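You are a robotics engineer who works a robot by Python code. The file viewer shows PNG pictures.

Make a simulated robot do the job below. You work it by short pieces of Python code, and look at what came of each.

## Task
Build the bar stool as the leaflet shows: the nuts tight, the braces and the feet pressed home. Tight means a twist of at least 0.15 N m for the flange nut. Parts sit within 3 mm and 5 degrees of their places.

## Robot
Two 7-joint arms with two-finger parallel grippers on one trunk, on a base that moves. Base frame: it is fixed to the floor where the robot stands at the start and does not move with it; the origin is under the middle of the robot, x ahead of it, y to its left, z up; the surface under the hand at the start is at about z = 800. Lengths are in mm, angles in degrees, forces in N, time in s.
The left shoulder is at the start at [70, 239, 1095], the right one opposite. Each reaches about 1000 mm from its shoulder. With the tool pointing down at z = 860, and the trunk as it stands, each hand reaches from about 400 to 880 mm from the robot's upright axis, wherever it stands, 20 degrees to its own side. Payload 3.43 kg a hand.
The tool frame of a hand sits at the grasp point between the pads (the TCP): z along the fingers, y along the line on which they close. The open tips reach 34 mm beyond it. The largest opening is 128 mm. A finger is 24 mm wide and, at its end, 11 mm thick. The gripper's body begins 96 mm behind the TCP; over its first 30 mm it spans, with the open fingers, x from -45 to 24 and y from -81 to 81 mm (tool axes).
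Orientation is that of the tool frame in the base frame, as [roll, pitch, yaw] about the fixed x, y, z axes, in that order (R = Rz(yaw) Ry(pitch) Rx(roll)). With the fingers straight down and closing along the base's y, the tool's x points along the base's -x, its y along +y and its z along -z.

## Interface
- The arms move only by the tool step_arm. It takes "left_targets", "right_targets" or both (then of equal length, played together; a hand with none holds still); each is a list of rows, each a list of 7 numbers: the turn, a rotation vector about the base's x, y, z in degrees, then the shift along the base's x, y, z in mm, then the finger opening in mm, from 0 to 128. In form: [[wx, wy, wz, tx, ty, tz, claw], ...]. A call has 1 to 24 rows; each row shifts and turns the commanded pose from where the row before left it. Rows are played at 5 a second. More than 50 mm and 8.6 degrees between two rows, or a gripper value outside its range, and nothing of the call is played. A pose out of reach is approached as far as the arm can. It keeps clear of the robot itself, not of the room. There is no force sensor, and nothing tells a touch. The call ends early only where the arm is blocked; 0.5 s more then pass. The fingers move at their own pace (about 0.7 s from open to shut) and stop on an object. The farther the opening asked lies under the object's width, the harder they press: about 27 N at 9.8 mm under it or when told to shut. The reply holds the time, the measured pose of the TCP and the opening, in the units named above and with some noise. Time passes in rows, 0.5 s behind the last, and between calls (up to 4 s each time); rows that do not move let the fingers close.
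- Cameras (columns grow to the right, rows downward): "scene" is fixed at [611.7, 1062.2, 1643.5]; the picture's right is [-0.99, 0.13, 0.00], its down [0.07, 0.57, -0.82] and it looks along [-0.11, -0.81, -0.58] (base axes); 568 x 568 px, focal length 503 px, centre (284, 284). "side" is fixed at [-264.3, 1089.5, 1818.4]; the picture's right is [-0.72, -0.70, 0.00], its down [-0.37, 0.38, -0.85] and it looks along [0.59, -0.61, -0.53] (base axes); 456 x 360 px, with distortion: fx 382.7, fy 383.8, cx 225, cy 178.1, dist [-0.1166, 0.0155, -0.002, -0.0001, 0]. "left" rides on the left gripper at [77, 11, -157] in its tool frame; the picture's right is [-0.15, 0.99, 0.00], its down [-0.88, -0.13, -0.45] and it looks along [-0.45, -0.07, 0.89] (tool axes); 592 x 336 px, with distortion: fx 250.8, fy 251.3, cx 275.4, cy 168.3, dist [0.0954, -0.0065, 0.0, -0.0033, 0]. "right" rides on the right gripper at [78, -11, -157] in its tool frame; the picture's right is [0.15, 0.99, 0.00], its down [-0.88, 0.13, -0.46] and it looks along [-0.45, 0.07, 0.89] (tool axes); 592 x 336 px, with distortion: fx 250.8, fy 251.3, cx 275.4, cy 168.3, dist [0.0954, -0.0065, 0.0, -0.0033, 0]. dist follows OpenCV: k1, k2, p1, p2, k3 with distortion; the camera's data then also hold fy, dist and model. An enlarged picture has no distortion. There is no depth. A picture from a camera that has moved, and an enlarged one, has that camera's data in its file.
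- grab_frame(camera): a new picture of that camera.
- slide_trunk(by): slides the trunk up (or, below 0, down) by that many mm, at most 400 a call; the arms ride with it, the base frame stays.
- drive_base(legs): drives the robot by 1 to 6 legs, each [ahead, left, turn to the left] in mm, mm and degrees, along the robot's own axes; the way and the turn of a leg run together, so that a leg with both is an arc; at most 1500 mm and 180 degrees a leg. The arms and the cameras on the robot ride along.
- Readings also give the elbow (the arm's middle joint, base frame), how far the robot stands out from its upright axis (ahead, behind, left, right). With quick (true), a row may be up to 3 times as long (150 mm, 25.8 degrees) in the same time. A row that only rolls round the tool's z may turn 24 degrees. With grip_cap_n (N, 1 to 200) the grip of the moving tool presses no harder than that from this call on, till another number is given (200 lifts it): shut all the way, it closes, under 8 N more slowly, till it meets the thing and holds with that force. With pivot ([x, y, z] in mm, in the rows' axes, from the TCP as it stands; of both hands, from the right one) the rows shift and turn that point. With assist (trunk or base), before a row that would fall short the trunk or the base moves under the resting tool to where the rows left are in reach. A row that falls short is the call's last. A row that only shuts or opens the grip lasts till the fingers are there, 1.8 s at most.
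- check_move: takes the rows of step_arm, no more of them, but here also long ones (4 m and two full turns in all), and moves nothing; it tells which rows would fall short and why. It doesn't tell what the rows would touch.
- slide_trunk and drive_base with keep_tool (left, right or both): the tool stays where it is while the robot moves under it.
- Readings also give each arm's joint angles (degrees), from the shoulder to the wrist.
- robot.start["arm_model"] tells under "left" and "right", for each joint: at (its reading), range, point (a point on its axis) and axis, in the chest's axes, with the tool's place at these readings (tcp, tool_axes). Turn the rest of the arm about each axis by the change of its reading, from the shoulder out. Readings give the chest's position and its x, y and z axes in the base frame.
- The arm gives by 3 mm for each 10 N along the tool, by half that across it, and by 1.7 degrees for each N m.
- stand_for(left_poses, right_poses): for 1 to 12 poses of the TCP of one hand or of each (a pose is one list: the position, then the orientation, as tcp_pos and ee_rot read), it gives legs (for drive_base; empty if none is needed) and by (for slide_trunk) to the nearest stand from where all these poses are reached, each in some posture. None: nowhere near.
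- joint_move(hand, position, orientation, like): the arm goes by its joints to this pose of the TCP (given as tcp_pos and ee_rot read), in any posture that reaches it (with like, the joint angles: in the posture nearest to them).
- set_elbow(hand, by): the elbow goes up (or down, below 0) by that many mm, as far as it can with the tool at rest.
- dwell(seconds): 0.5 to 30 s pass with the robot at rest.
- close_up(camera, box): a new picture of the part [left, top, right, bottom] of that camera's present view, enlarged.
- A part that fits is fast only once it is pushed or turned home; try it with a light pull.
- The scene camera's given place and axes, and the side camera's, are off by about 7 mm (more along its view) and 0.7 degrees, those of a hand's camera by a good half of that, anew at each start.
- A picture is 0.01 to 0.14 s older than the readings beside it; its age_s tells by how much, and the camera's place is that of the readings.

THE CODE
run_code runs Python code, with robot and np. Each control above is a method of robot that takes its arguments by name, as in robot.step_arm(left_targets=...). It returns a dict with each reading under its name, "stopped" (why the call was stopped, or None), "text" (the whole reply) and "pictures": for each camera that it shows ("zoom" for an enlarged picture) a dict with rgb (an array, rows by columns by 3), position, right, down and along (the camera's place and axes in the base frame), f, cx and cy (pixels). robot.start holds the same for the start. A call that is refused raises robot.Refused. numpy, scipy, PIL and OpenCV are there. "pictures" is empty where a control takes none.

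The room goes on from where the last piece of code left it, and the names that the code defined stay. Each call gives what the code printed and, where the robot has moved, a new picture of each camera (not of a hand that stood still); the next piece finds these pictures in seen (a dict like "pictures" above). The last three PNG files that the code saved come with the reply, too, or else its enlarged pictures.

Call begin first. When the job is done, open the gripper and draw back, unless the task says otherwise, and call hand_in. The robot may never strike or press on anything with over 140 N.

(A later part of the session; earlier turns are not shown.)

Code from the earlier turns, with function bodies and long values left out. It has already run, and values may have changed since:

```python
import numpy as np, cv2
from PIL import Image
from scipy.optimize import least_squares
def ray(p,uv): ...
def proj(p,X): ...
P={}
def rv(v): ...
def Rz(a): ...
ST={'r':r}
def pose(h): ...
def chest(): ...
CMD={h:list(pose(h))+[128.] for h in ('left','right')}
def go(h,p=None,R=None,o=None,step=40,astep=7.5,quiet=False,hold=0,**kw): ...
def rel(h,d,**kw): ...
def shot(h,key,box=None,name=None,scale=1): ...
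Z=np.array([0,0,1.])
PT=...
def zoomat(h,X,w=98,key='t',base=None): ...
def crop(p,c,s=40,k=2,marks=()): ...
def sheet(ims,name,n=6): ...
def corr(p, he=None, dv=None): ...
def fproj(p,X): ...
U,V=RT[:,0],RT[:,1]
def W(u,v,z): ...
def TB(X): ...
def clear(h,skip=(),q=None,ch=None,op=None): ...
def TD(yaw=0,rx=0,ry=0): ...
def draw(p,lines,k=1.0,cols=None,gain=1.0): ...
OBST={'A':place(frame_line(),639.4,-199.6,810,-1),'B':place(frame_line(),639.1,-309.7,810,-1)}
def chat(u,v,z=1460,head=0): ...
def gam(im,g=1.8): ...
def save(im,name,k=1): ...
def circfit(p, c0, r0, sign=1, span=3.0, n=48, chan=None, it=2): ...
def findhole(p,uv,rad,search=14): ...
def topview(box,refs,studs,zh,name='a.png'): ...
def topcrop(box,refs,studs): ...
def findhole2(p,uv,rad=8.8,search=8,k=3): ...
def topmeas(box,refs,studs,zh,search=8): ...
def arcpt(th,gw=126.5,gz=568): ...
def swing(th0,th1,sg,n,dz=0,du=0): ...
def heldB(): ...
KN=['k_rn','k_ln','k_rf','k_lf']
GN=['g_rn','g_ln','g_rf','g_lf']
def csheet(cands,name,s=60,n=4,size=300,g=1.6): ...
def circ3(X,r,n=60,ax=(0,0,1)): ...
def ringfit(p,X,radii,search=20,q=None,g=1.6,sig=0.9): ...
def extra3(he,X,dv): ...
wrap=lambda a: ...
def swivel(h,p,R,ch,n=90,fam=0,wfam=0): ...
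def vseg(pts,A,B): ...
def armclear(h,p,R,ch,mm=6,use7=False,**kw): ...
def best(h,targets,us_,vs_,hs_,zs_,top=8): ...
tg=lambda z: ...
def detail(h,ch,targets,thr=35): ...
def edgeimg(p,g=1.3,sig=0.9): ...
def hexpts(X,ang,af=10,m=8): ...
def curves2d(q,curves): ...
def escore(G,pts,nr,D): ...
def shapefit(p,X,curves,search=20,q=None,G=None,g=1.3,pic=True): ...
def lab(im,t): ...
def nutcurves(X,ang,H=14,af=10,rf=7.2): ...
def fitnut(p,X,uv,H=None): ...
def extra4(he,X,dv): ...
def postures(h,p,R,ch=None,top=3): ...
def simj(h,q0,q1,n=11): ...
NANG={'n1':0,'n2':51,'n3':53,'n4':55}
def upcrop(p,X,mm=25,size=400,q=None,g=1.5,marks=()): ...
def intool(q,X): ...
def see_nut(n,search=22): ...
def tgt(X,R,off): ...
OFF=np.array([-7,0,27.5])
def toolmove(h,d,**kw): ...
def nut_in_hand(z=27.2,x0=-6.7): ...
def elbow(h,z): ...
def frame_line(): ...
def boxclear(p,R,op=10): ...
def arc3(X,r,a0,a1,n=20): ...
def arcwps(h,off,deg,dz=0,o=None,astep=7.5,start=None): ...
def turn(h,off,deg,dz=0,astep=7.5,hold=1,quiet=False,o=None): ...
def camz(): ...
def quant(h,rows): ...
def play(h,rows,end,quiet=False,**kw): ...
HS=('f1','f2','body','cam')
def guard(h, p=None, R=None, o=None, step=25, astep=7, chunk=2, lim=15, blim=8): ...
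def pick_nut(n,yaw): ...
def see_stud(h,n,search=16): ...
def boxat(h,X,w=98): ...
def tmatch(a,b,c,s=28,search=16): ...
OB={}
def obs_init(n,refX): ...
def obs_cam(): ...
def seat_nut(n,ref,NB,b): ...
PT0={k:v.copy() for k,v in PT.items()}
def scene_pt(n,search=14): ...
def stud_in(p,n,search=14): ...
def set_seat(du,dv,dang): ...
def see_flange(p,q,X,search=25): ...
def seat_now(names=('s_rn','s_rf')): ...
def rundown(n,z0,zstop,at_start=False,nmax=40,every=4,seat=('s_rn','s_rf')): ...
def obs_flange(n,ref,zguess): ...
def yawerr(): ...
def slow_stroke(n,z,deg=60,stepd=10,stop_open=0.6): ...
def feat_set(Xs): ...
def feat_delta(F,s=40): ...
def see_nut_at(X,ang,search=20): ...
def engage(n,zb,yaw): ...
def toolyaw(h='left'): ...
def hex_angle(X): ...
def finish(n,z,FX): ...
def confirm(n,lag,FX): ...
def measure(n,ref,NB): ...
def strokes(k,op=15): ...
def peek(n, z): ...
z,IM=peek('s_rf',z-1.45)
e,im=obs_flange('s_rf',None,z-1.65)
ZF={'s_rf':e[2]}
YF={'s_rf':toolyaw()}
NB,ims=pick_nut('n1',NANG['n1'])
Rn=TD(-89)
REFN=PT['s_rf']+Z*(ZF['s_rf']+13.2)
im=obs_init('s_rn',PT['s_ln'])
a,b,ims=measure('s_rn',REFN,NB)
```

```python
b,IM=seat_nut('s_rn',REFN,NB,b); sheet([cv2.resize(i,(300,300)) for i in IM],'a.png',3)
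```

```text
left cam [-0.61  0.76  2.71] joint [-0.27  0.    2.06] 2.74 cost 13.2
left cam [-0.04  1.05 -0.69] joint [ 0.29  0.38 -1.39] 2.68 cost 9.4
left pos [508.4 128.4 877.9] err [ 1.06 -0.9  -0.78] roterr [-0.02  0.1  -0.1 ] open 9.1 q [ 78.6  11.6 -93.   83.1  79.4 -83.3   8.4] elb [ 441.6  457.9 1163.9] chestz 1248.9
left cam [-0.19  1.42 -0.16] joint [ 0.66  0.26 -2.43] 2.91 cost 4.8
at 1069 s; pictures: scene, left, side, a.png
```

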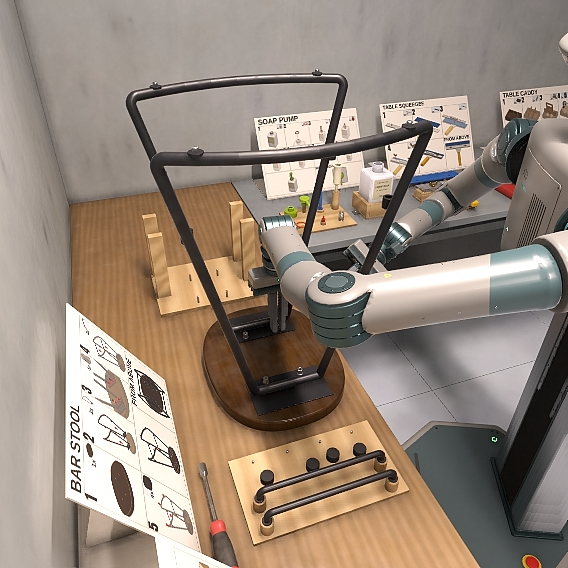

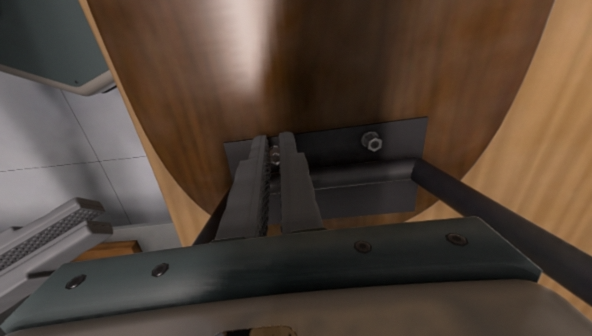

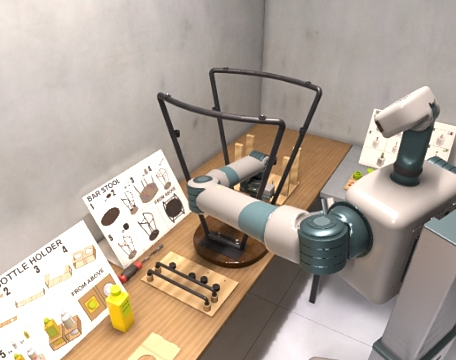

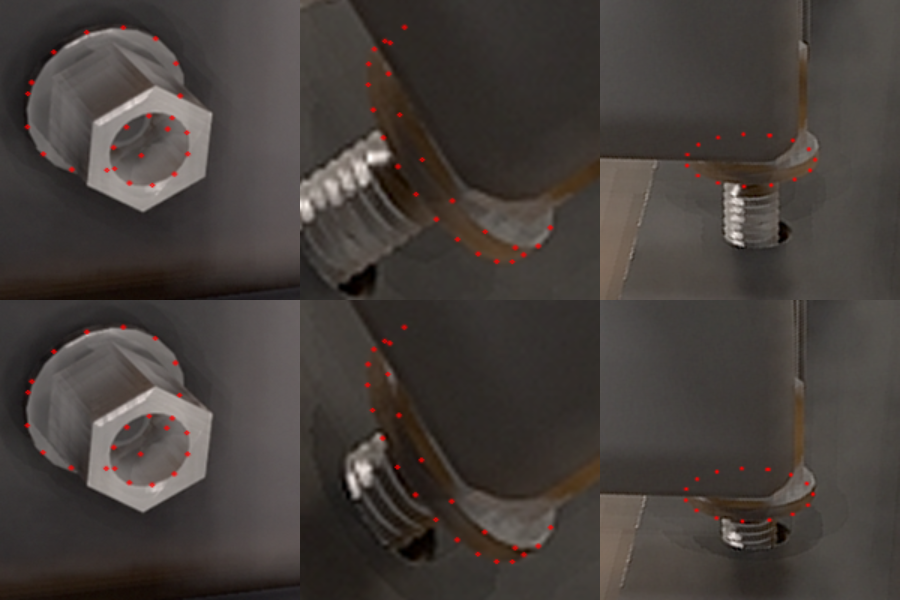

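```python
AX=np.array([NB[0],0,0.]); rel('left',-Z*1,quiet=True); turn('left',AX,-60,astep=5)
rel('left',Z*1.5,quiet=True); go('left',o=15,hold=2,quiet=True)
strokes(5); z,IM=peek('s_rn',-3.0); sheet(IM,'a.png')
```

```text
left pos [515.  127.2 879.3] err [ 0.63 -0.06  1.62] roterr [ 0.07 -0.07  0.1 ] open 9.1 q [ 80.6  10.9 -96.3  81.3  81.7 -80.7 -52.2] elb [ 443.9  452.2 1176.7] chestz 1248.9
[9.3, 9.3, 9.5, 9.2, 9.1] err [-0.29 -0.09  0.75] (34, 'wrist', 'B')
flange pred -3.0 meas [ 0.02 -0.21 -2.92]
nut at [524.3    4.9  850.98] in tool [-8.47  0.77 40.86] 3.75
nut at [524.49   4.78 850.98] in tool [-7.67 -0.15 29.68] 3.73
at 1105 s; pictures: scene, left, side, a.png
```

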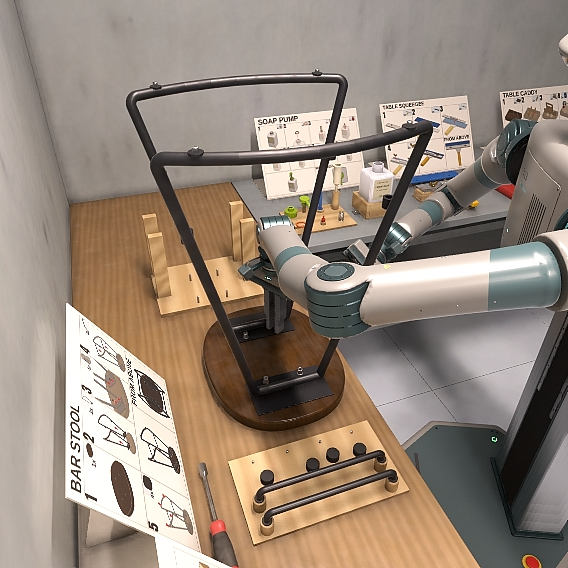

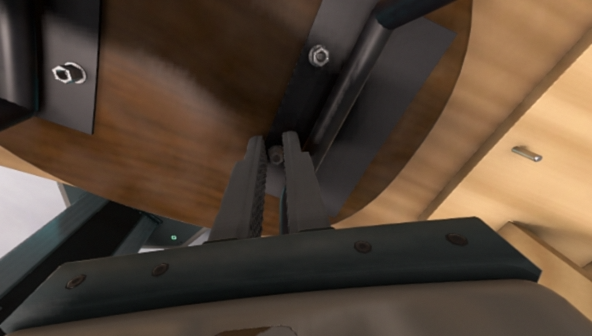

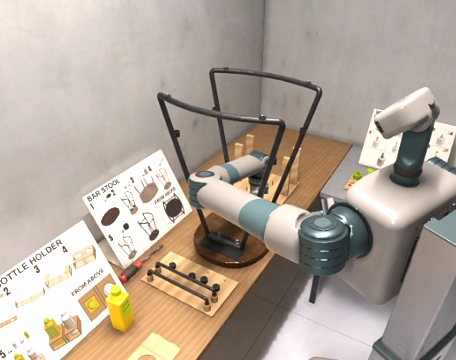

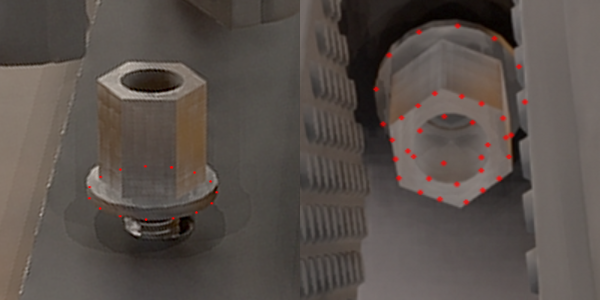

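```python
strokes(9); z,IM=peek('s_rn',z-1.5); strokes(10); 
rel('left',Z*14,step=7,quiet=True); e,im=obs_flange('s_rn',None,z-1.65); print(TB(e)); ZF['s_rn']=e[2]; YF['s_rn']=toolyaw(); IM.append(im); sheet(IM,'a.png')
rel('left',Z*20,step=10,quiet=True)
guard('left',W(560,70,950),TD(-120)); guard('left',W(565,120,985),TD(-120)); guard('left',W(565,400,985),TD(-120))
```

```text
[9.2, 9.1, 9.0, 9.2, 9.3, 9.2, 9.1, 9.1, 9.1] err [-1.07 -0.07  1.18] (33, 'wrist', 'B')
flange pred -4.42 meas [ 0.02 -0.21 -4.51]
nut at [524.38   4.9  849.38] in tool [-7.04 -0.27 39.6 ] 3.98
nut at [524.     4.01 849.38] in tool [-7.45 -0.23 28.58] 3.78
[9.1, 9.2, 9.5, 9.0, 9.3, 9.1, 9.5, 9.1, 9.2, 9.3] err [ 0.8  -0.23  1.34] (34, 'wrist', 'B')
[ 0.03 -0.36 -6.18]
at [561.28  71.01 950.5 ] err [1.28 1.01 0.5 ] hand (24.1, 'fing') arm (64, 'fore', 'A') q [ 87.  20. -94.  90.  87. -85. -25.] elb [ 554.  406. 1222.]
at [565.15 120.08 985.6 ] err [0.15 0.08 0.6 ] hand (51.5, 'cam') arm (97, 'fore', 'A') q [ 89.  27. -93.  97.  89. -87. -25.] elb [ 560.  458. 1241.]
at [565.66 400.84 986.1 ] err [0.66 0.84 1.1 ] hand (38.6, 'rail') arm (81, 'wrist', 'A') q [ 89.  65. -94. 121.  87. -86. -39.] elb [ 482.  727. 1247.]
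at 1228 s; pictures: scene, left, side, a.png
```

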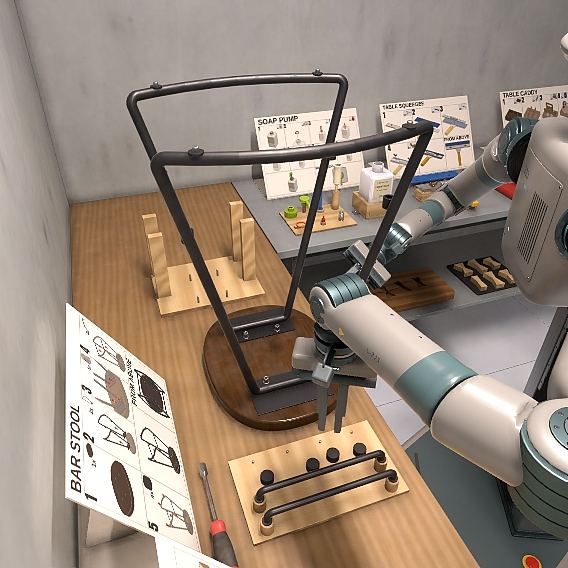

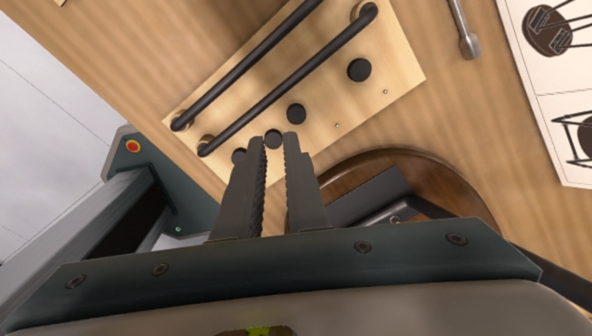

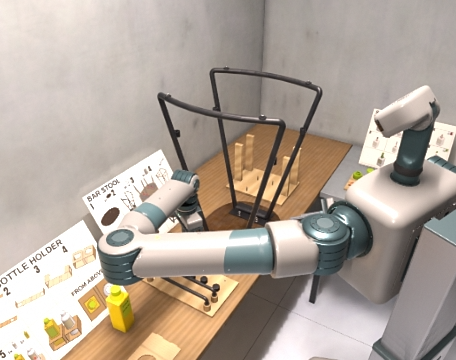

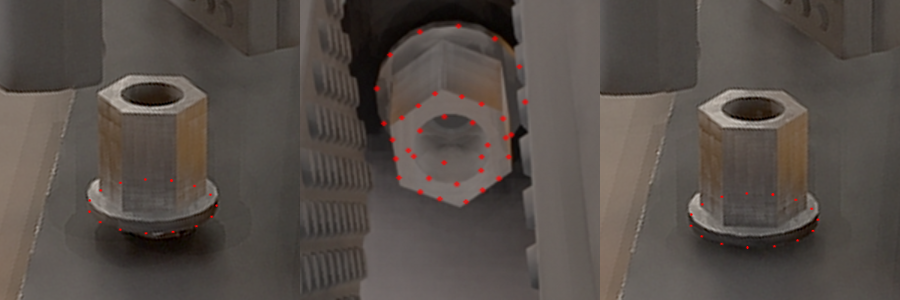

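```python
REF={}
for c in('scene','side'):
    for n in KN+GN: REF[c,n]=P[c+n]
def refuv(c,n):
    return proj(corr(REF[c,n]),PT0[n])[0]
def tops(pic=None,verbose=True):
    sh={}; ims=[]
    for c,w in(('scene',94),('side',76)):
        b=shot(c,'t')
        for n in KN+GN:
            if (c,n) in(('scene','k_rn'),('scene','k_rf'),('scene','k_lf'),('side','k_ln')): continue
            p=zoomat(c,PT0[n],w,'t',b); p0=REF[c,n]; off=np.array([p['cx']-p0['cx'],p['cy']-p0['cy']]); uv=refuv(c,n)
            img=cv2.warpAffine(p['rgb'],np.array([[1,0,-off[0]],[0,1,-off[1]]],float),p['rgb'].shape[1::-1])
            s_,sc_=tmatch(p0['rgb'],img,uv+[0,6 if c=='side' else 12],18 if c=='side' else 40,30); sh[c,n]=(uv+s_,sc_)
            ims.append(lab(crop(dict(rgb=gam(img)),uv+s_,40,2,[(uv+s_,0.5,(255,0,0))]),'%s %s %.2f'%(c,n,sc_)))
    if pic: sheet(ims,pic,6)
    out={}
    for side_ in 'rl':
        ns=[n for n in KN+GN if n[2]==side_]; c0=np.mean([PT0[n] for n in ns],0)*[1,1,0]+Z*830.5
        def mv(x,X): return c0+Rz(x[2])@rv(U*x[3]+V*x[4])@(X-c0)+W(x[0],x[1],0)
        def f(x): return np.r_[np.concatenate([(fproj(corr(REF[c,n]),mv(x,PT0[n]))-sh[c,n][0])/(0.2 if sh[c,n][1]>0.9 else 5) for c,n in sh if n in ns]),x[3:]/0.05]
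        s=least_squares(f,np.zeros(5),loss='soft_l1')
        if verbose: print(side_,'du,dv,yaw,tilt',s.x,'res',np.round(s.fun[:-2]*0.2,1))
        for n in ns: out[n]=mv(s.x,PT0[n])
    print({n:np.round(TB(out[n]),1).tolist() for n in KN}); print('spacing near %.2f far %.2f'%(np.linalg.norm(out['k_ln']-out['k_rn']),np.linalg.norm(out['k_lf']-out['k_rf'])))
    return out
out=tops('a.png')
```

```text
r du,dv,yaw,tilt [-0.37  3.8   0.23  0.03 -0.  ] res [ 0.   0.1  0.1 -0.1  0.  -0.2  0.1 -0.2 -0.2  0.  -0.2  1.2]
l du,dv,yaw,tilt [-1.73  3.71 -0.    0.01  0.  ] res [-0.2 -0.   0.4 -0.1  0.  -0.  -0.   0.1 -0.2 -0.   0.  -0.1]
{'k_rn': [385.0, -38.4, 1263.2], 'k_ln': [382.7, 202.2, 1262.9], 'k_rf': [743.7, -37.9, 1263.3], 'k_lf': [741.9, 203.5, 1263.3]}
spacing near 240.65 far 241.39
at 1228 s; pictures: a.png
```

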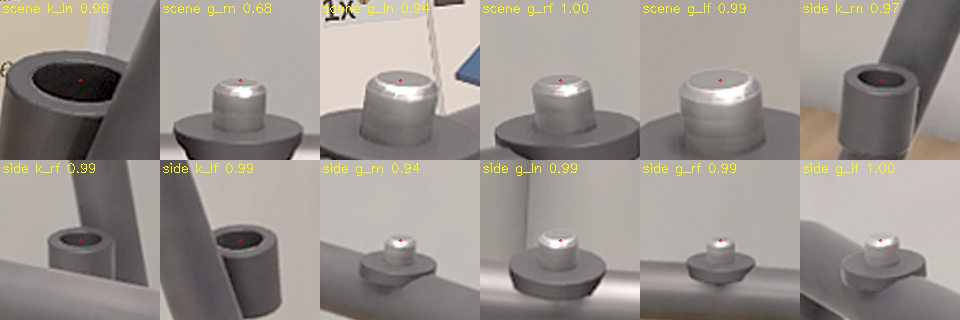

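```python
set_seat(-0.3,3.6,0.3)
Rp=TD(-165); pP=W(564.5,-11.5,838+34)
print(boxclear(pP+Z*40,Rp,60)); detail('left',chest(),[pP],20)
guard('left',W(565,120,985),TD(-120)); guard('left',W(560,50,950),TD(-165),o=60)
guard('left',pP+Z*40,Rp)
p=zoomat('left',W(575,-22,843),180,'t'); save(gam(p['rgb'],1.6),'a.png',1.6)
mB=(PT['s_rn']+PT['s_rf'])/2
MX=[mB+W(-85,11.3,-7),mB+W(85,11.3,-7),PT['s_rn']+Z*4,PT['s_rf']+Z*4]
def obs_set():
    out=[]
    for X in MX:
        b=boxat('right',X); p=shot('right','t',b); out.append((X,b,p,proj(corr(p),X)[0]))
    return out
MF=obs_set(); sheet([crop(dict(rgb=gam(p['rgb'])),c,40,3) for X,b,p,c in MF],'b.png')
```

```text
[(17.4, 'cam'), (25.5, 'fing')]
[564. -11. 872.] best 57 [  85.    6. -106.   69.  -89.   73.  -91.] elb [ 525.  310. 1205.] z ok [1093. 1290.] z all [1025. 1309.]
at [564.81 118.61 985.1 ] err [-0.19 -1.39  0.1 ] hand (39.0, 'rail') arm (83, 'wrist', 'A') q [ 89.  27. -93.  97.  89. -87. -25.] elb [ 561.  457. 1241.]
at [558.96  49.49 949.6 ] err [-1.04 -0.51 -0.4 ] hand (51.3, 'cam') arm (81, 'fore', 'A') q [ 87.  17. -94.  86.  87. -84. -70.] elb [ 550.  385. 1223.]
at [566.   -11.58 911.3 ] err [ 1.5  -0.08 -0.7 ] hand (17.4, 'cam') arm (62, 'fore', 'A') q [ 83.   8. -95.  72.  85. -83. -75.] elb [ 528.  322. 1197.]
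at 1241 s; pictures: scene, left, side, a.png, b.png
```

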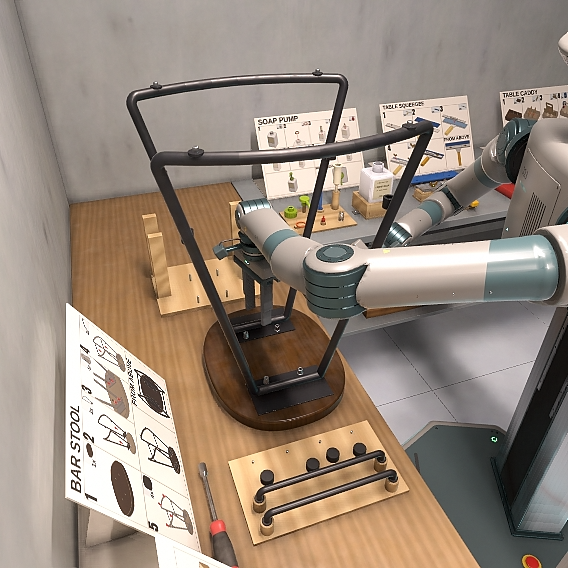

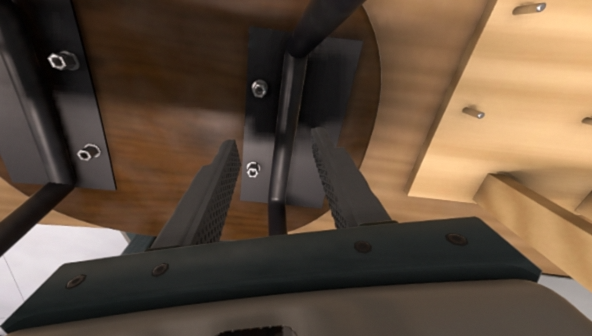

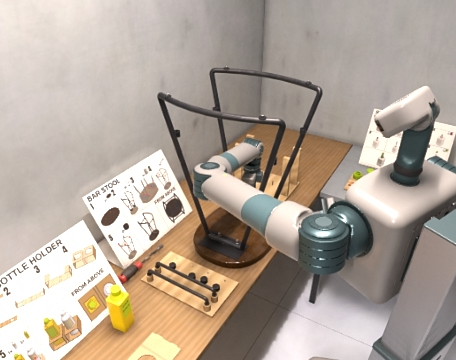

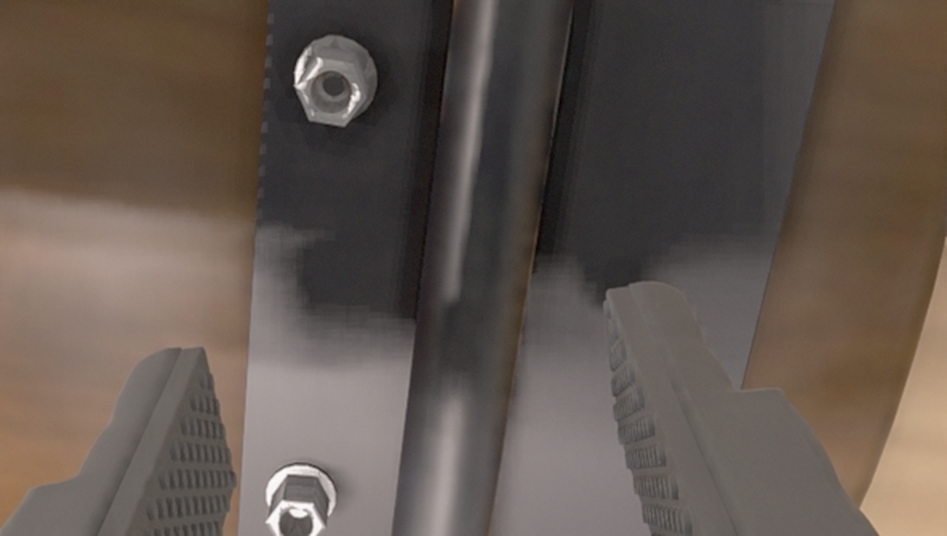

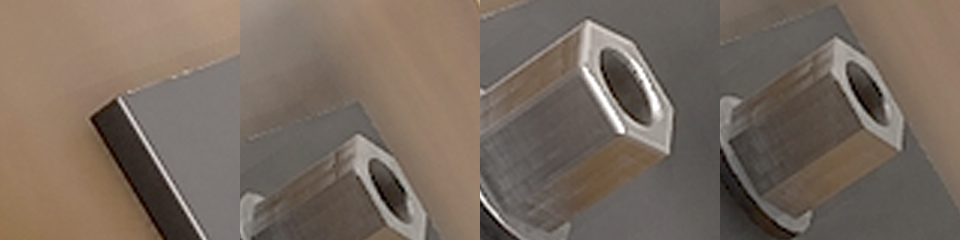

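```python
go('left',pP,step=8,hold=1); print(boxclear(*pose('left'),60))
MF=obs_set()
def plate_shift():
    o=[]
    for i in(0,2):
        X,b,p,c=MF[i]; sh,sc_=tmatch(p['rgb'],shot('right','t',b)['rgb'],c,22,14); q=corr(p); o_,r_=ray(q,c+sh); o.append((TB(o_+r_*((X-o_)@U)/(r_@U)-X)[1],round(sc_,2)))
    return o[0][0]-o[1][0],o[1][0],o[0][1]
out=tops(verbose=False)
for k in range(14):
    rel('left',V*(1.0 if k<3 else 0.5),step=0.25,hold=1,quiet=True); s_=plate_shift(); print(k,np.round(s_,2),TB(pose('left')[0]))
    if s_[0]>0.3 or abs(s_[1])>1.5: break
out=tops('a.png')
```

```text
left pos [553.9 112.8 871. ] err [ 0.88 -1.05 -1.  ] roterr [ 0.   0.  -0.1] open 60.4 q [ 81.    7.4 -96.9  70.4  84.1 -79.4 -75.9] elb [ 439.   428.6 1176. ] chestz 1246.3
[(-9.5, 'fing'), (8.9, 'cam')]
{'k_rn': [385.0, -38.4, 1263.2], 'k_ln': [382.7, 202.3, 1262.9], 'k_rf': [743.7, -37.9, 1263.3], 'k_lf': [741.9, 203.5, 1263.3]}
spacing near 240.66 far 241.40
0 [ 0.   -0.01  1.  ] [566.02 -11.49 871.  ]
1 [ 0.01 -0.03  1.  ] [564.84  -9.47 871.1 ]
2 [ 0.01 -0.02  1.  ] [565.14  -7.7  870.4 ]
3 [ 0.02 -0.05  0.99] [564.24  -7.6  872.6 ]
4 [ 0.01 -0.02  1.  ] [564.19  -7.79 872.3 ]
5 [0.01 0.   0.99] [563.74  -7.07 872.4 ]
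6 [ 0.01 -0.03  0.99] [563.86  -7.   872.4 ]
7 [ 0.01 -0.04  0.99] [563.92  -6.29 872.4 ]
8 [ 0.01 -0.02  0.99] [563.92  -6.29 872.3 ]
9 [ 0.01 -0.01  0.99] [564.36  -5.26 871.6 ]
10 [0.01 0.02 0.99] [564.46  -5.29 871.6 ]
11 [ 0.01 -0.    0.99] [564.48  -5.19 871.6 ]
12 [-0.    0.15  0.99] [564.4   -5.07 871.6 ]
13 [-0.    0.05  0.99] [564.66  -4.41 873.3 ]
r du,dv,yaw,tilt [-0.36  3.8   0.24  0.03 -0.  ] res [ 0.   0.1  0.1 -0.1  0.  -0.2  0.1 -0.2 -0.2  0.  -0.2  1.2]
l du,dv,yaw,tilt [-1.72  3.71  0.    0.01  0.  ] res [-0.2 -0.   0.4 -0.1  0.  -0.  -0.   0.1 -0.2 -0.   0.1 -0.1]
{'k_rn': [385.0, -38.4, 1263.2], 'k_ln': [382.7, 202.3, 1262.9], 'k_rf': [743.7, -37.8, 1263.3], 'k_lf': [741.9, 203.5, 1263.3]}
spacing near 240.66 far 241.38
at 1254 s; pictures: scene, left, side, a.png
```

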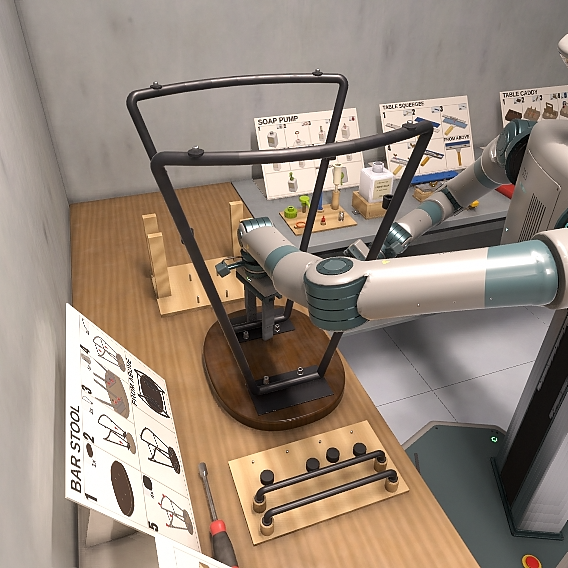

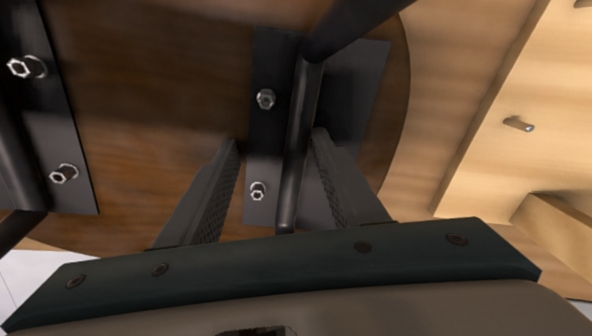

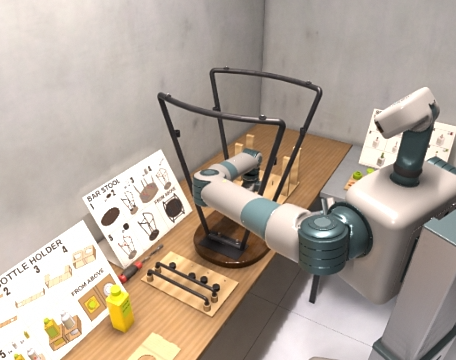

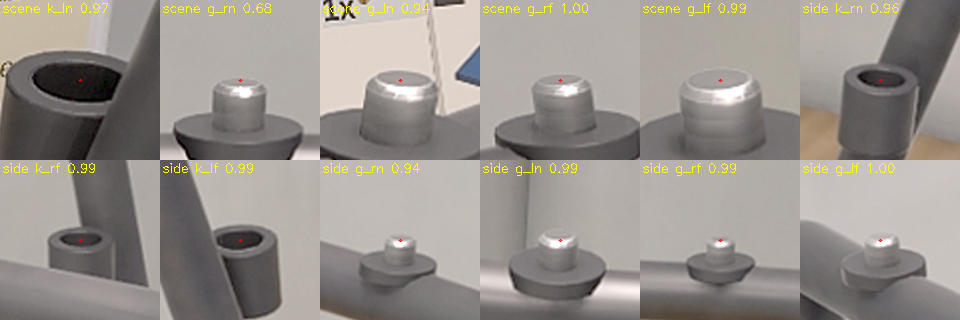

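```python
for k in range(10):
    rel('left',V*0.4,step=0.2,hold=1,quiet=True); s_=plate_shift(); print(k,np.round(s_,2),TB(pose('left')[0]),TB(CMD['left'][0]))
    if s_[0]>0.25 or abs(s_[1])>0.6: break
out=tops()
p=zoomat('left',W(580,-25,843),98,'t'); save(gam(p['rgb'],1.8),'a.png',1.6)
```

```text
0 [0.35 0.07 0.99] [564.68  -4.31 873.3 ] [564.5  -2.6 872. ]
r du,dv,yaw,tilt [-0.35  3.95  0.3   0.02  0.  ] res [ 0.   0.1  0.1 -0.1  0.  -0.2  0.  -0.1 -0.2  0.  -0.1  1.2]
l du,dv,yaw,tilt [-1.72  3.71  0.    0.01  0.  ] res [-0.2 -0.   0.4 -0.1  0.  -0.  -0.   0.1 -0.2 -0.   0.1 -0.1]
{'k_rn': [385.0, -38.3, 1263.2], 'k_ln': [382.7, 202.3, 1262.9], 'k_rf': [743.7, -37.4, 1263.3], 'k_lf': [741.9, 203.5, 1263.3]}
spacing near 240.60 far 240.96
at 1254 s; pictures: scene, side, a.png
```

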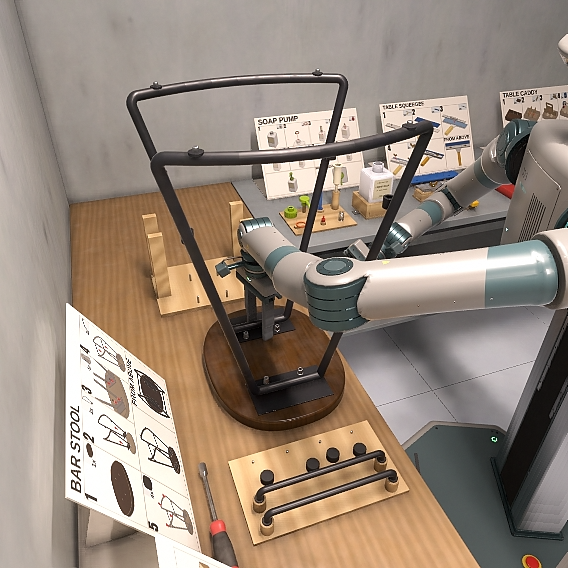

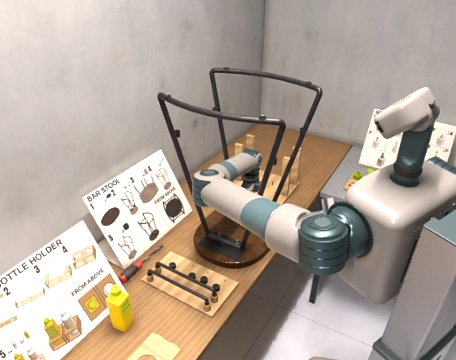

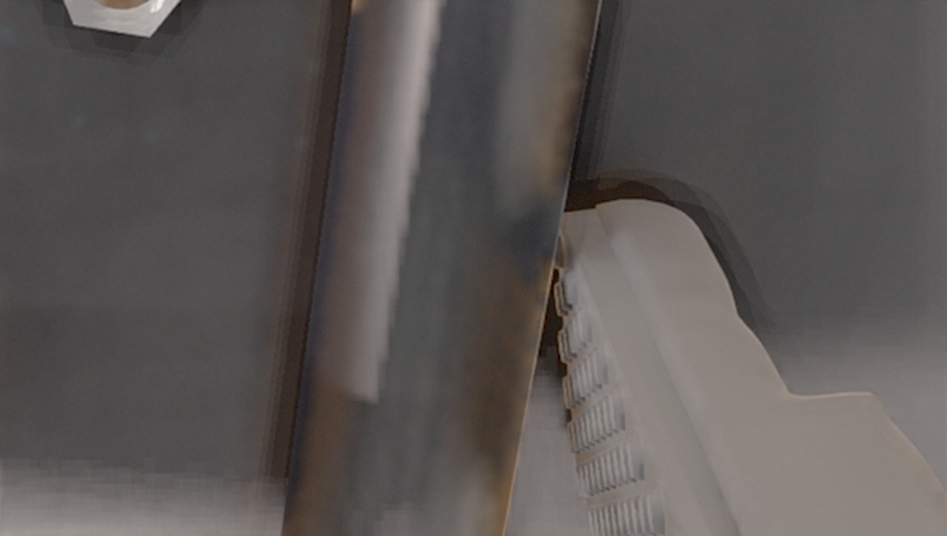

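```python
sp=lambda o:(np.linalg.norm(o['k_ln']-o['k_rn']),np.linalg.norm(o['k_lf']-o['k_rf']))
for k in range(4):
    rel('left',V*0.3,step=0.15,hold=1,quiet=True); out=tops(verbose=False); print(np.round(plate_shift(),2))
    if np.mean(sp(out))<240.5 or min(sp(out))<240.0: break
rel('left',-V*6,step=2,quiet=True); rel('left',Z*40,step=10); out=tops()
```

```text
{'k_rn': [385.0, -38.6, 1263.2], 'k_ln': [382.7, 202.3, 1262.9], 'k_rf': [743.8, -35.7, 1263.3], 'k_lf': [741.9, 203.5, 1263.3]}
spacing near 240.85 far 239.22
[ 0.81 -0.01  0.98]
left pos [552.8 116.7 911.9] err [ 0.49 -0.27 -0.1 ] roterr [-0.05  0.09 -0.1 ] open 60.1 q [ 84.    8.6 -95.8  73.3  86.1 -81.8 -74.8] elb [ 443.6  433.1 1199.3] chestz 1247.2
r du,dv,yaw,tilt [-0.05  4.69  0.62  0.01 -0.02] res [ 0.   0.5 -0.  -0.4 -0.  -0.1  0.1  0.3 -0.1  0.1 -0.   1.1]
l du,dv,yaw,tilt [-1.73  3.72  0.    0.01  0.  ] res [-0.2 -0.   0.4 -0.1  0.  -0.  -0.   0.  -0.2 -0.   0.1 -0.1]
{'k_rn': [385.0, -38.6, 1263.2], 'k_ln': [382.7, 202.3, 1262.9], 'k_rf': [743.8, -35.7, 1263.3], 'k_lf': [741.9, 203.5, 1263.3]}
spacing near 240.86 far 239.21
at 1257 s; pictures: scene, left, side, 1784_zoom.png, 1785_zoom.png, 1786_zoom.png
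```

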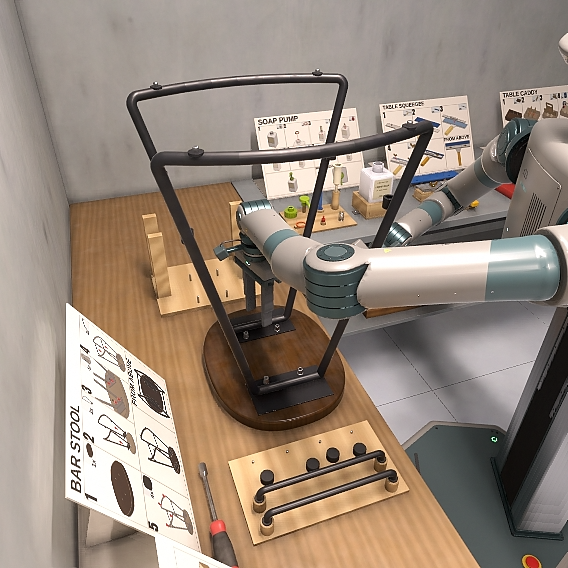

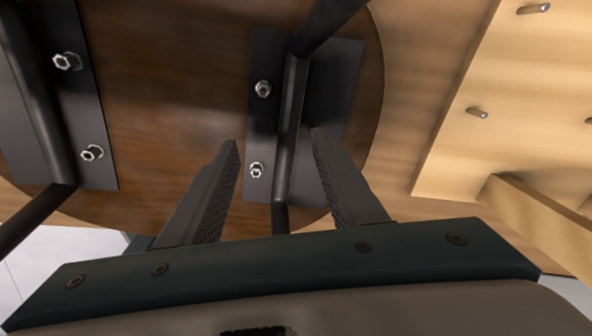

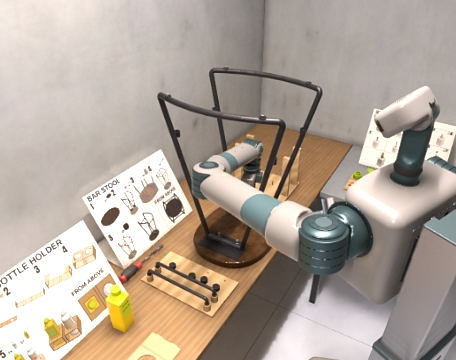

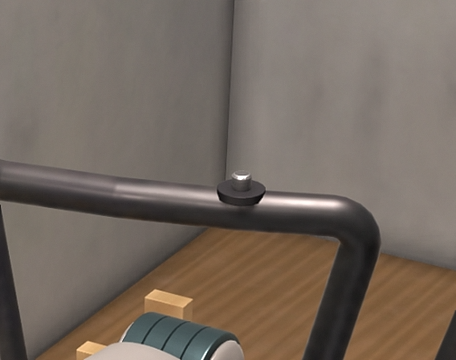

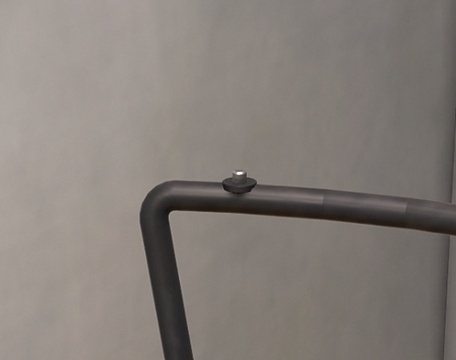

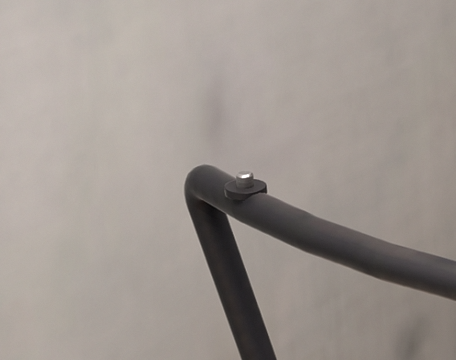

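```python
def boxclear(p,R,op=10,fing=True):
    o=(np.vstack([OBST['A'],OBST['B']])-p)@R; out=[]
    for nm,lo,hi in [('rail',(-24,-81,-126),(24,81,-96)),('house',(-46,-40,-165),(24,40,-96)),('house2',(-24,-62,-160),(24,62,-96)),('cam',(30,-14,-200),(108,36,-148))]+([('fing',(-12,op/2,-96),(12,op/2+11,34)),('fing',(-12,-op/2-11,-96),(12,-op/2,34))] if fing else []):
        e=np.maximum(0,np.maximum(np.array(lo)-o,o-np.array(hi))); out.append((round(float(np.linalg.norm(e,axis=1).min()-9.5),1),nm))
    return sorted(out)[:2]
Rp=TD(10); pP=W(618,58.5,838.5+34); print(boxclear(pP,Rp,110),boxclear(pP,Rp,120,False))
guard('left',W(565,70,940),TD(-165)); guard('left',W(565,80,940),TD(-80)); guard('left',W(590,70,930),TD(10),o=110); guard('left',pP+Z*25,Rp)
X=W(625,-13.5,843); p=zoomat('left',X,120,'t'); q=corr(p)
im=gam(p['rgb'],1.8); pp=dict(p,rgb=im)
fo=[pP+Rp@np.array([x,-y,34]) for x,y in[(12,55),(12,66),(-12,66),(-12,55),(12,55)]]
d_=q['tp']-CMD['left'][0]
Image.fromarray(draw(pp,[np.array(fo)+d_*[1,1,0]],2)).save('a.png')
```

```text
[(5.1, 'fing'), (11.3, 'rail')] [(11.3, 'rail'), (28.8, 'house2')]
at [564.96  67.82 940.2 ] err [-0.04 -2.18  0.2 ] hand (20.2, 'cam') arm (77, 'fore', 'A') q [ 86.  20. -95.  89.  86. -84. -71.] elb [ 555.  404. 1215.]
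at [564.55  80.42 938.9 ] err [-0.45  0.42 -1.1 ] hand (65.0, 'cam') arm (85, 'fore', 'A') q [ 85.  21. -93.  90.  86. -85.  14.] elb [ 556.  415. 1210.]
at [590.79  70.46 930.5 ] err [0.79 0.46 0.5 ] hand (39.7, 'fing') arm (80, 'fore', 'A') q [ 83.  20. -91.  84.  84. -86.  99.] elb [ 552.  404. 1194.]
at [618.13  57.18 897.2 ] err [ 0.13 -1.32 -0.3 ] hand (10.4, 'fing') arm (58, 'wrist', 'B') q [ 80.  17. -92.  75.  82. -83.  93.] elb [ 545.  385. 1179.]
at 1272 s; pictures: scene, left, side, a.png
```

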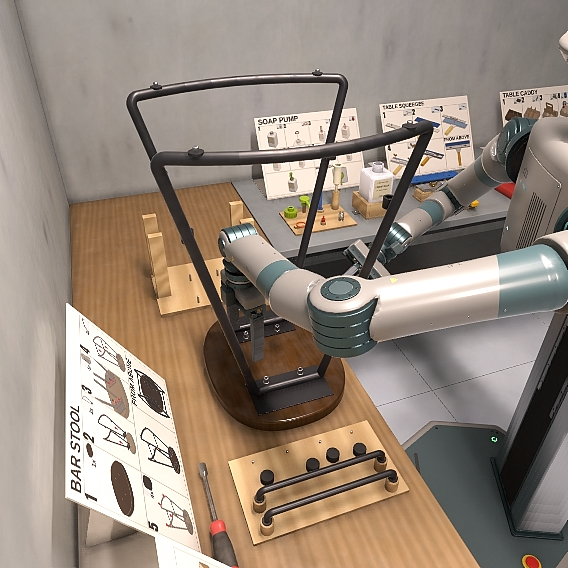

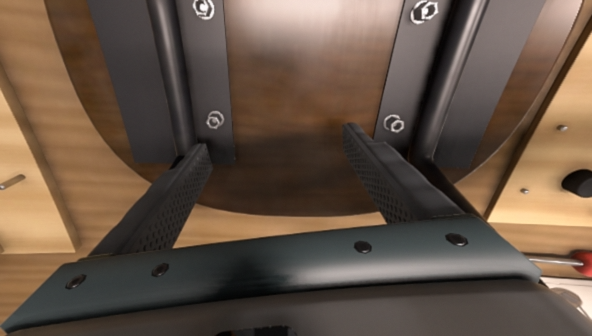

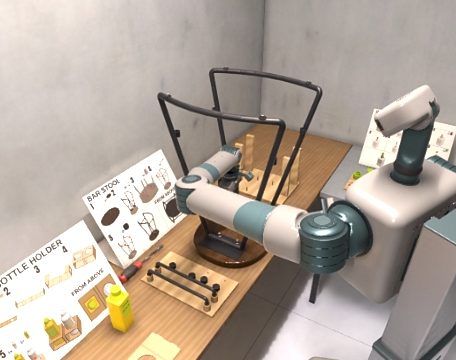

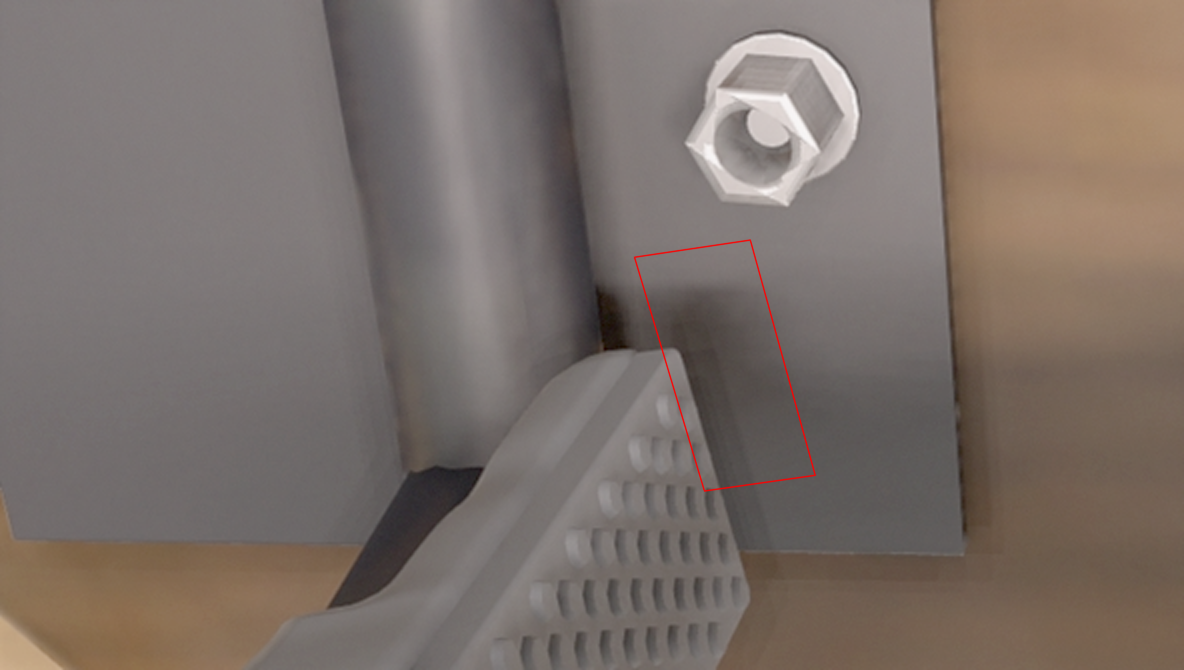

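```python
import io,contextlib
def qtops():
    with contextlib.redirect_stdout(io.StringIO()): return tops(verbose=False)
go('left',pP,step=6,hold=1); s0=sp(qtops()); print(s0)
op=113.0; moved=False
while op<126:
    go('left',o=op-4.5,hold=0,quiet=True); go('left',o=op,hold=1,quiet=True); s_=sp(qtops()); print(op,ST['r']['left_opening'],np.round(s_,2))
    if s_[1]>240.05: break
    if s_[1]>s0[1]+0.08: moved=True
    op+=0.3 if moved else 0.7
go('left',o=108,hold=1,quiet=True); out=tops('a.png')
```

```text
left pos [589.7 193.9 872. ] err [ 0.02 -0.06 -0.5 ] roterr [ 0.11  0.26 -0.3 ] open 109.7 q [ 78.4  16.5 -92.1  73.3  80.9 -81.7  92.5] elb [ 440.9  495.6 1163.6] chestz 1249.0
(np.float64(240.8523635182147), np.float64(239.2213484011406))
113.0 112.6 [240.84 239.22]
113.7 113.5 [240.84 239.23]
114.4 114.5 [240.85 239.22]
115.10000000000001 114.4 [240.85 239.22]
115.80000000000001 115.6 [240.85 239.22]
116.50000000000001 116.5 [240.84 239.22]
117.20000000000002 117.1 [240.69 239.55]
117.50000000000001 116.6 [240.39 240.26]
r du,dv,yaw,tilt [-0.15  4.4   0.37  0.01 -0.01] res [ 0.   0.1  0.1 -0.3 -0.  -0.2  0.   0.  -0.1 -0.  -0.1  1.2]
l du,dv,yaw,tilt [-1.73  3.73  0.    0.01  0.  ] res [-0.3 -0.   0.4 -0.1  0.  -0.  -0.   0.1 -0.2 -0.   0.1 -0.1]
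{'k_rn': [385.1, -38.1, 1263.2], 'k_ln': [382.7, 202.3, 1262.9], 'k_rf': [743.9, -36.7, 1263.3], 'k_lf': [741.9, 203.5, 1263.3]}
spacing near 240.39 far 240.26
at 1286 s; pictures: scene, left, side, a.png
```

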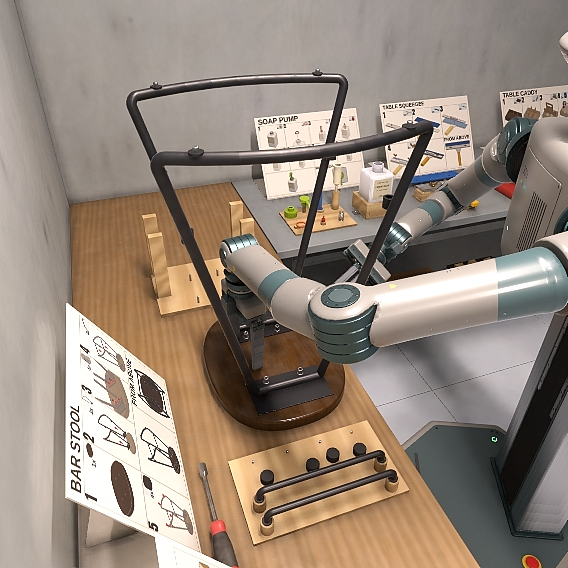

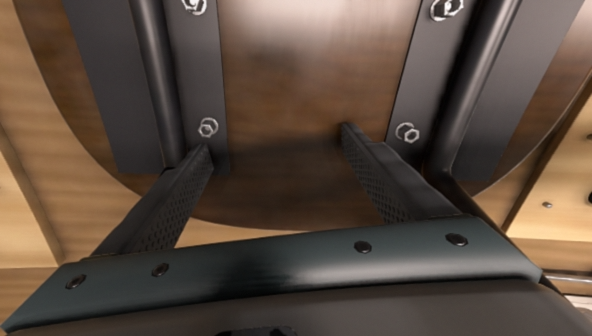

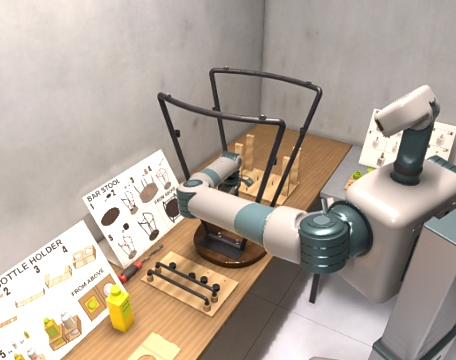

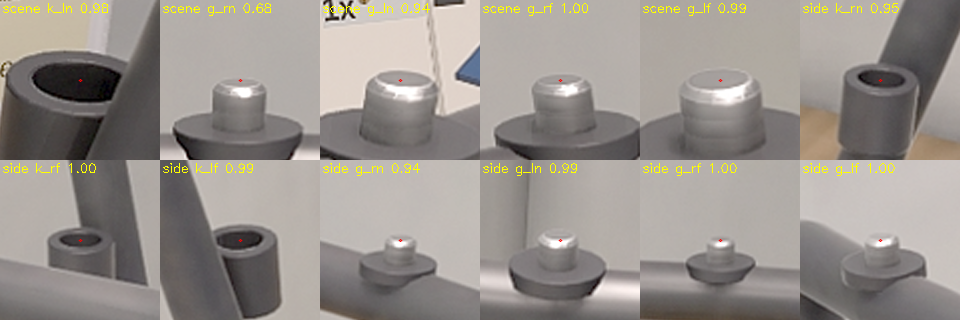

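```python
import inspect
print(AX,ZF,YF)
print({k:np.round(TB(v),1).tolist() for k,v in PT.items()})
```

```text
[-7.32  0.    0.  ] {'s_rf': np.float64(-6.165566910895109), 's_rn': np.float64(-6.1815383552657295)} {'s_rf': np.float64(-92.99999999999993), 's_rn': np.float64(-149.00000000000003)}
{'s_ln': [523.8, 160.7, 840.7], 's_lf': [603.9, 161.1, 840.8], 's_rn': [524.6, 4.8, 840.7], 's_rf': [604.6, 5.2, 840.8], 'pAn': [599.5, -198.5, 833.1], 'pAf': [679.4, -198.5, 833.1], 'pBn': [599.2, -308.2, 833.1], 'pBf': [679.2, -308.2, 833.1], 'gAf': [801.3, -294.8, 1393.7], 'gAn': [477.4, -295.0, 1393.6], 'gBf': [801.2, -404.8, 1393.5], 'gBn': [477.2, -404.4, 1393.5], 'k_rn': [385.4, -38.6, 1263.2], 'k_rf': [744.2, -37.6, 1263.3], 'k_ln': [383.1, 201.3, 1262.9], 'k_lf': [742.3, 204.4, 1263.3], 'g_rn': [402.9, -92.2, 1414.0], 'g_rf': [727.0, -91.6, 1414.0], 'g_ln': [400.1, 254.9, 1414.0], 'g_lf': [724.2, 258.5, 1414.2], 'n1': [454.6, 324.2, 820.9], 'n2': [537.1, 324.5, 820.9], 'n3': [627.1, 333.0, 820.9], 'n4': [701.3, 319.1, 820.9], 'f1': [482.7, 378.1, 829.1], 'f2': [536.3, 369.2, 824.6], 'f3': [581.6, 377.7, 824.1], 'f4': [671.4, 373.0, 822.2], 'h1n': [460.0, 420.0, 833.7], 'h2n': [460.0, 463.1, 833.7], 'h1f': [700.6, 419.6, 833.7], 'h2f': [700.7, 462.5, 833.7]}
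at 1286 s; pictures: none, as the robot has not moved
```

```python
print(OBST if not isinstance(OBST,dict) else {k:len(v) for k,v in OBST.items()})
print(OFF, toolyaw(), CMD['left'][2])
rel('left',Z*45,step=15)
go('left',o=14,hold=1)
print(TB(pose('left')[0]))
```

```text
{'B': 225, 'A': 225, 'bottle': 36, 'leaf': 340}
[-7.   0.  27.5] 9.999999999999972 108
left pos [589.2 193.8 916.9] err [-0.48 -0.16 -0.6 ] roterr [0.11 0.26 0.2 ] open 107.6 q [ 82.   17.3 -91.2  75.8  83.4 -84.8  94.2] elb [ 450.6  500.5 1190.5] chestz 1248.5
left pos [589.6 194.  916.9] err [-0.08  0.04 -0.6 ] roterr [ 0.3 -0.2  0.1] open 14.2 q [ 82.1  17.3 -91.2  76.1  83.  -84.8  94.4] elb [ 449.9  501.1 1193.7] chestz 1248.5
[617.93  58.55 916.9 ]
at 1288 s; pictures: scene, left, side
```

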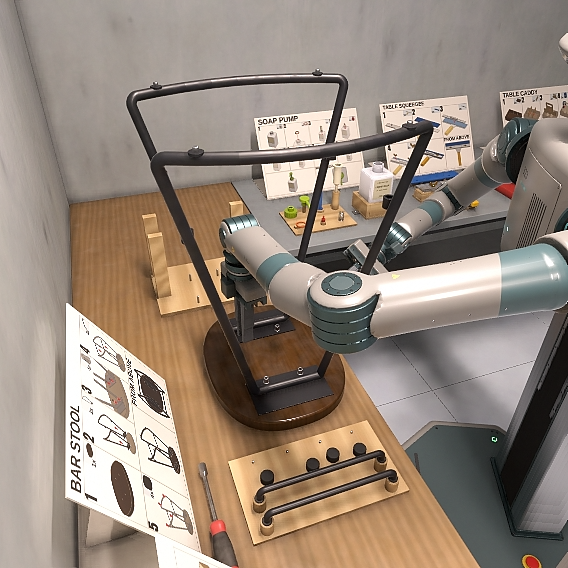

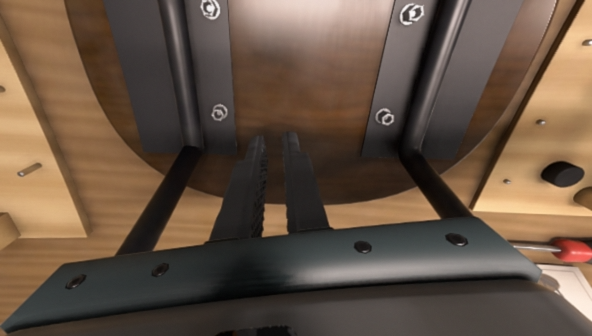

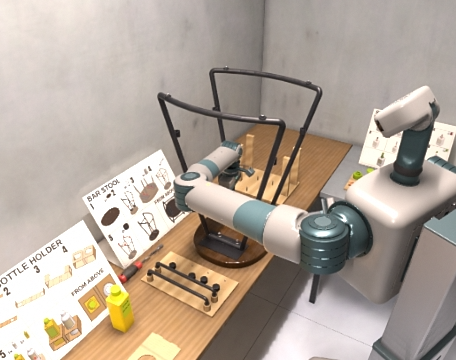

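```python
for n in ['s_rn','s_rf']:
    print(n)
    for y in range(-150,-25,10):
        R=TD(y); p=tgt(PT[n]+Z*7,R,OFF)
        print('  ',y,boxclear(p,R,14,False),boxclear(p,R,14,True)[0])
o=OBST['B']; t=np.array([TB(x) for x in o]); print(t[t[:,2]<860][::4])
print(OB.keys())
```

```text
s_rn
   -150 [(26.2, 'house'), (47.4, 'house2')] (0.5, 'fing')
   -140 [(25.5, 'house'), (46.9, 'house2')] (1.6, 'fing')
   -130 [(22.7, 'house'), (44.2, 'house2')] (3.5, 'fing')
   -120 [(17.9, 'house'), (39.3, 'house2')] (5.2, 'fing')
   -110 [(11.9, 'house'), (32.4, 'house2')] (7.7, 'fing')
   -100 [(10.4, 'house'), (23.7, 'house2')] (10.4, 'house')
   -90 [(13.1, 'rail'), (13.2, 'house2')] (13.1, 'rail')
   -80 [(1.4, 'rail'), (4.2, 'house2')] (1.4, 'rail')
   -70 [(-9.5, 'rail'), (2.6, 'house2')] (-9.5, 'rail')
   -60 [(-9.5, 'rail'), (4.1, 'house2')] (-9.5, 'rail')
   -50 [(-9.5, 'rail'), (3.3, 'house2')] (-9.5, 'rail')
   -40 [(-9.5, 'rail'), (0.3, 'house2')] (-9.5, 'rail')
   -30 [(-4.3, 'rail'), (-2.7, 'house2')] (-4.3, 'rail')
s_rf
   -150 [(-3.4, 'rail'), (-2.2, 'house2')] (-3.4, 'rail')
   -140 [(-9.5, 'rail'), (0.1, 'house2')] (-9.5, 'rail')
   -130 [(-9.5, 'rail'), (3.3, 'house2')] (-9.5, 'rail')
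   -120 [(-9.5, 'rail'), (4.2, 'house2')] (-9.5, 'rail')
   -110 [(-9.5, 'rail'), (2.9, 'house2')] (-9.5, 'rail')
   -100 [(0.7, 'rail'), (3.8, 'house2')] (0.7, 'rail')
   -90 [(12.4, 'rail'), (12.6, 'house2')] (12.4, 'rail')
   -80 [(10.7, 'house'), (23.1, 'house2')] (10.7, 'house')
   -70 [(11.7, 'house'), (32.0, 'house2')] (7.8, 'fing')
   -60 [(17.6, 'house'), (39.0, 'house2')] (5.3, 'fing')
   -50 [(22.6, 'house'), (44.1, 'house2')] (3.5, 'fing')
   -40 [(25.5, 'house'), (46.9, 'house2')] (1.7, 'fing')
   -30 [(26.4, 'house'), (47.6, 'house2')] (0.5, 'fing')
[[636.85 -22.62 843.  ]
 [491.04 -24.01 850.02]
 [508.01 -23.3  843.  ]
 [538.32 -23.14 843.  ]
 [568.64 -22.98 843.  ]
 [598.95 -22.82 843.  ]
 [629.27 -22.66 843.  ]]
dict_keys(['q', 'n', 'box', 'ref', 'c', 'tbox'])
at 1288 s; pictures: none, as the robot has not moved
```

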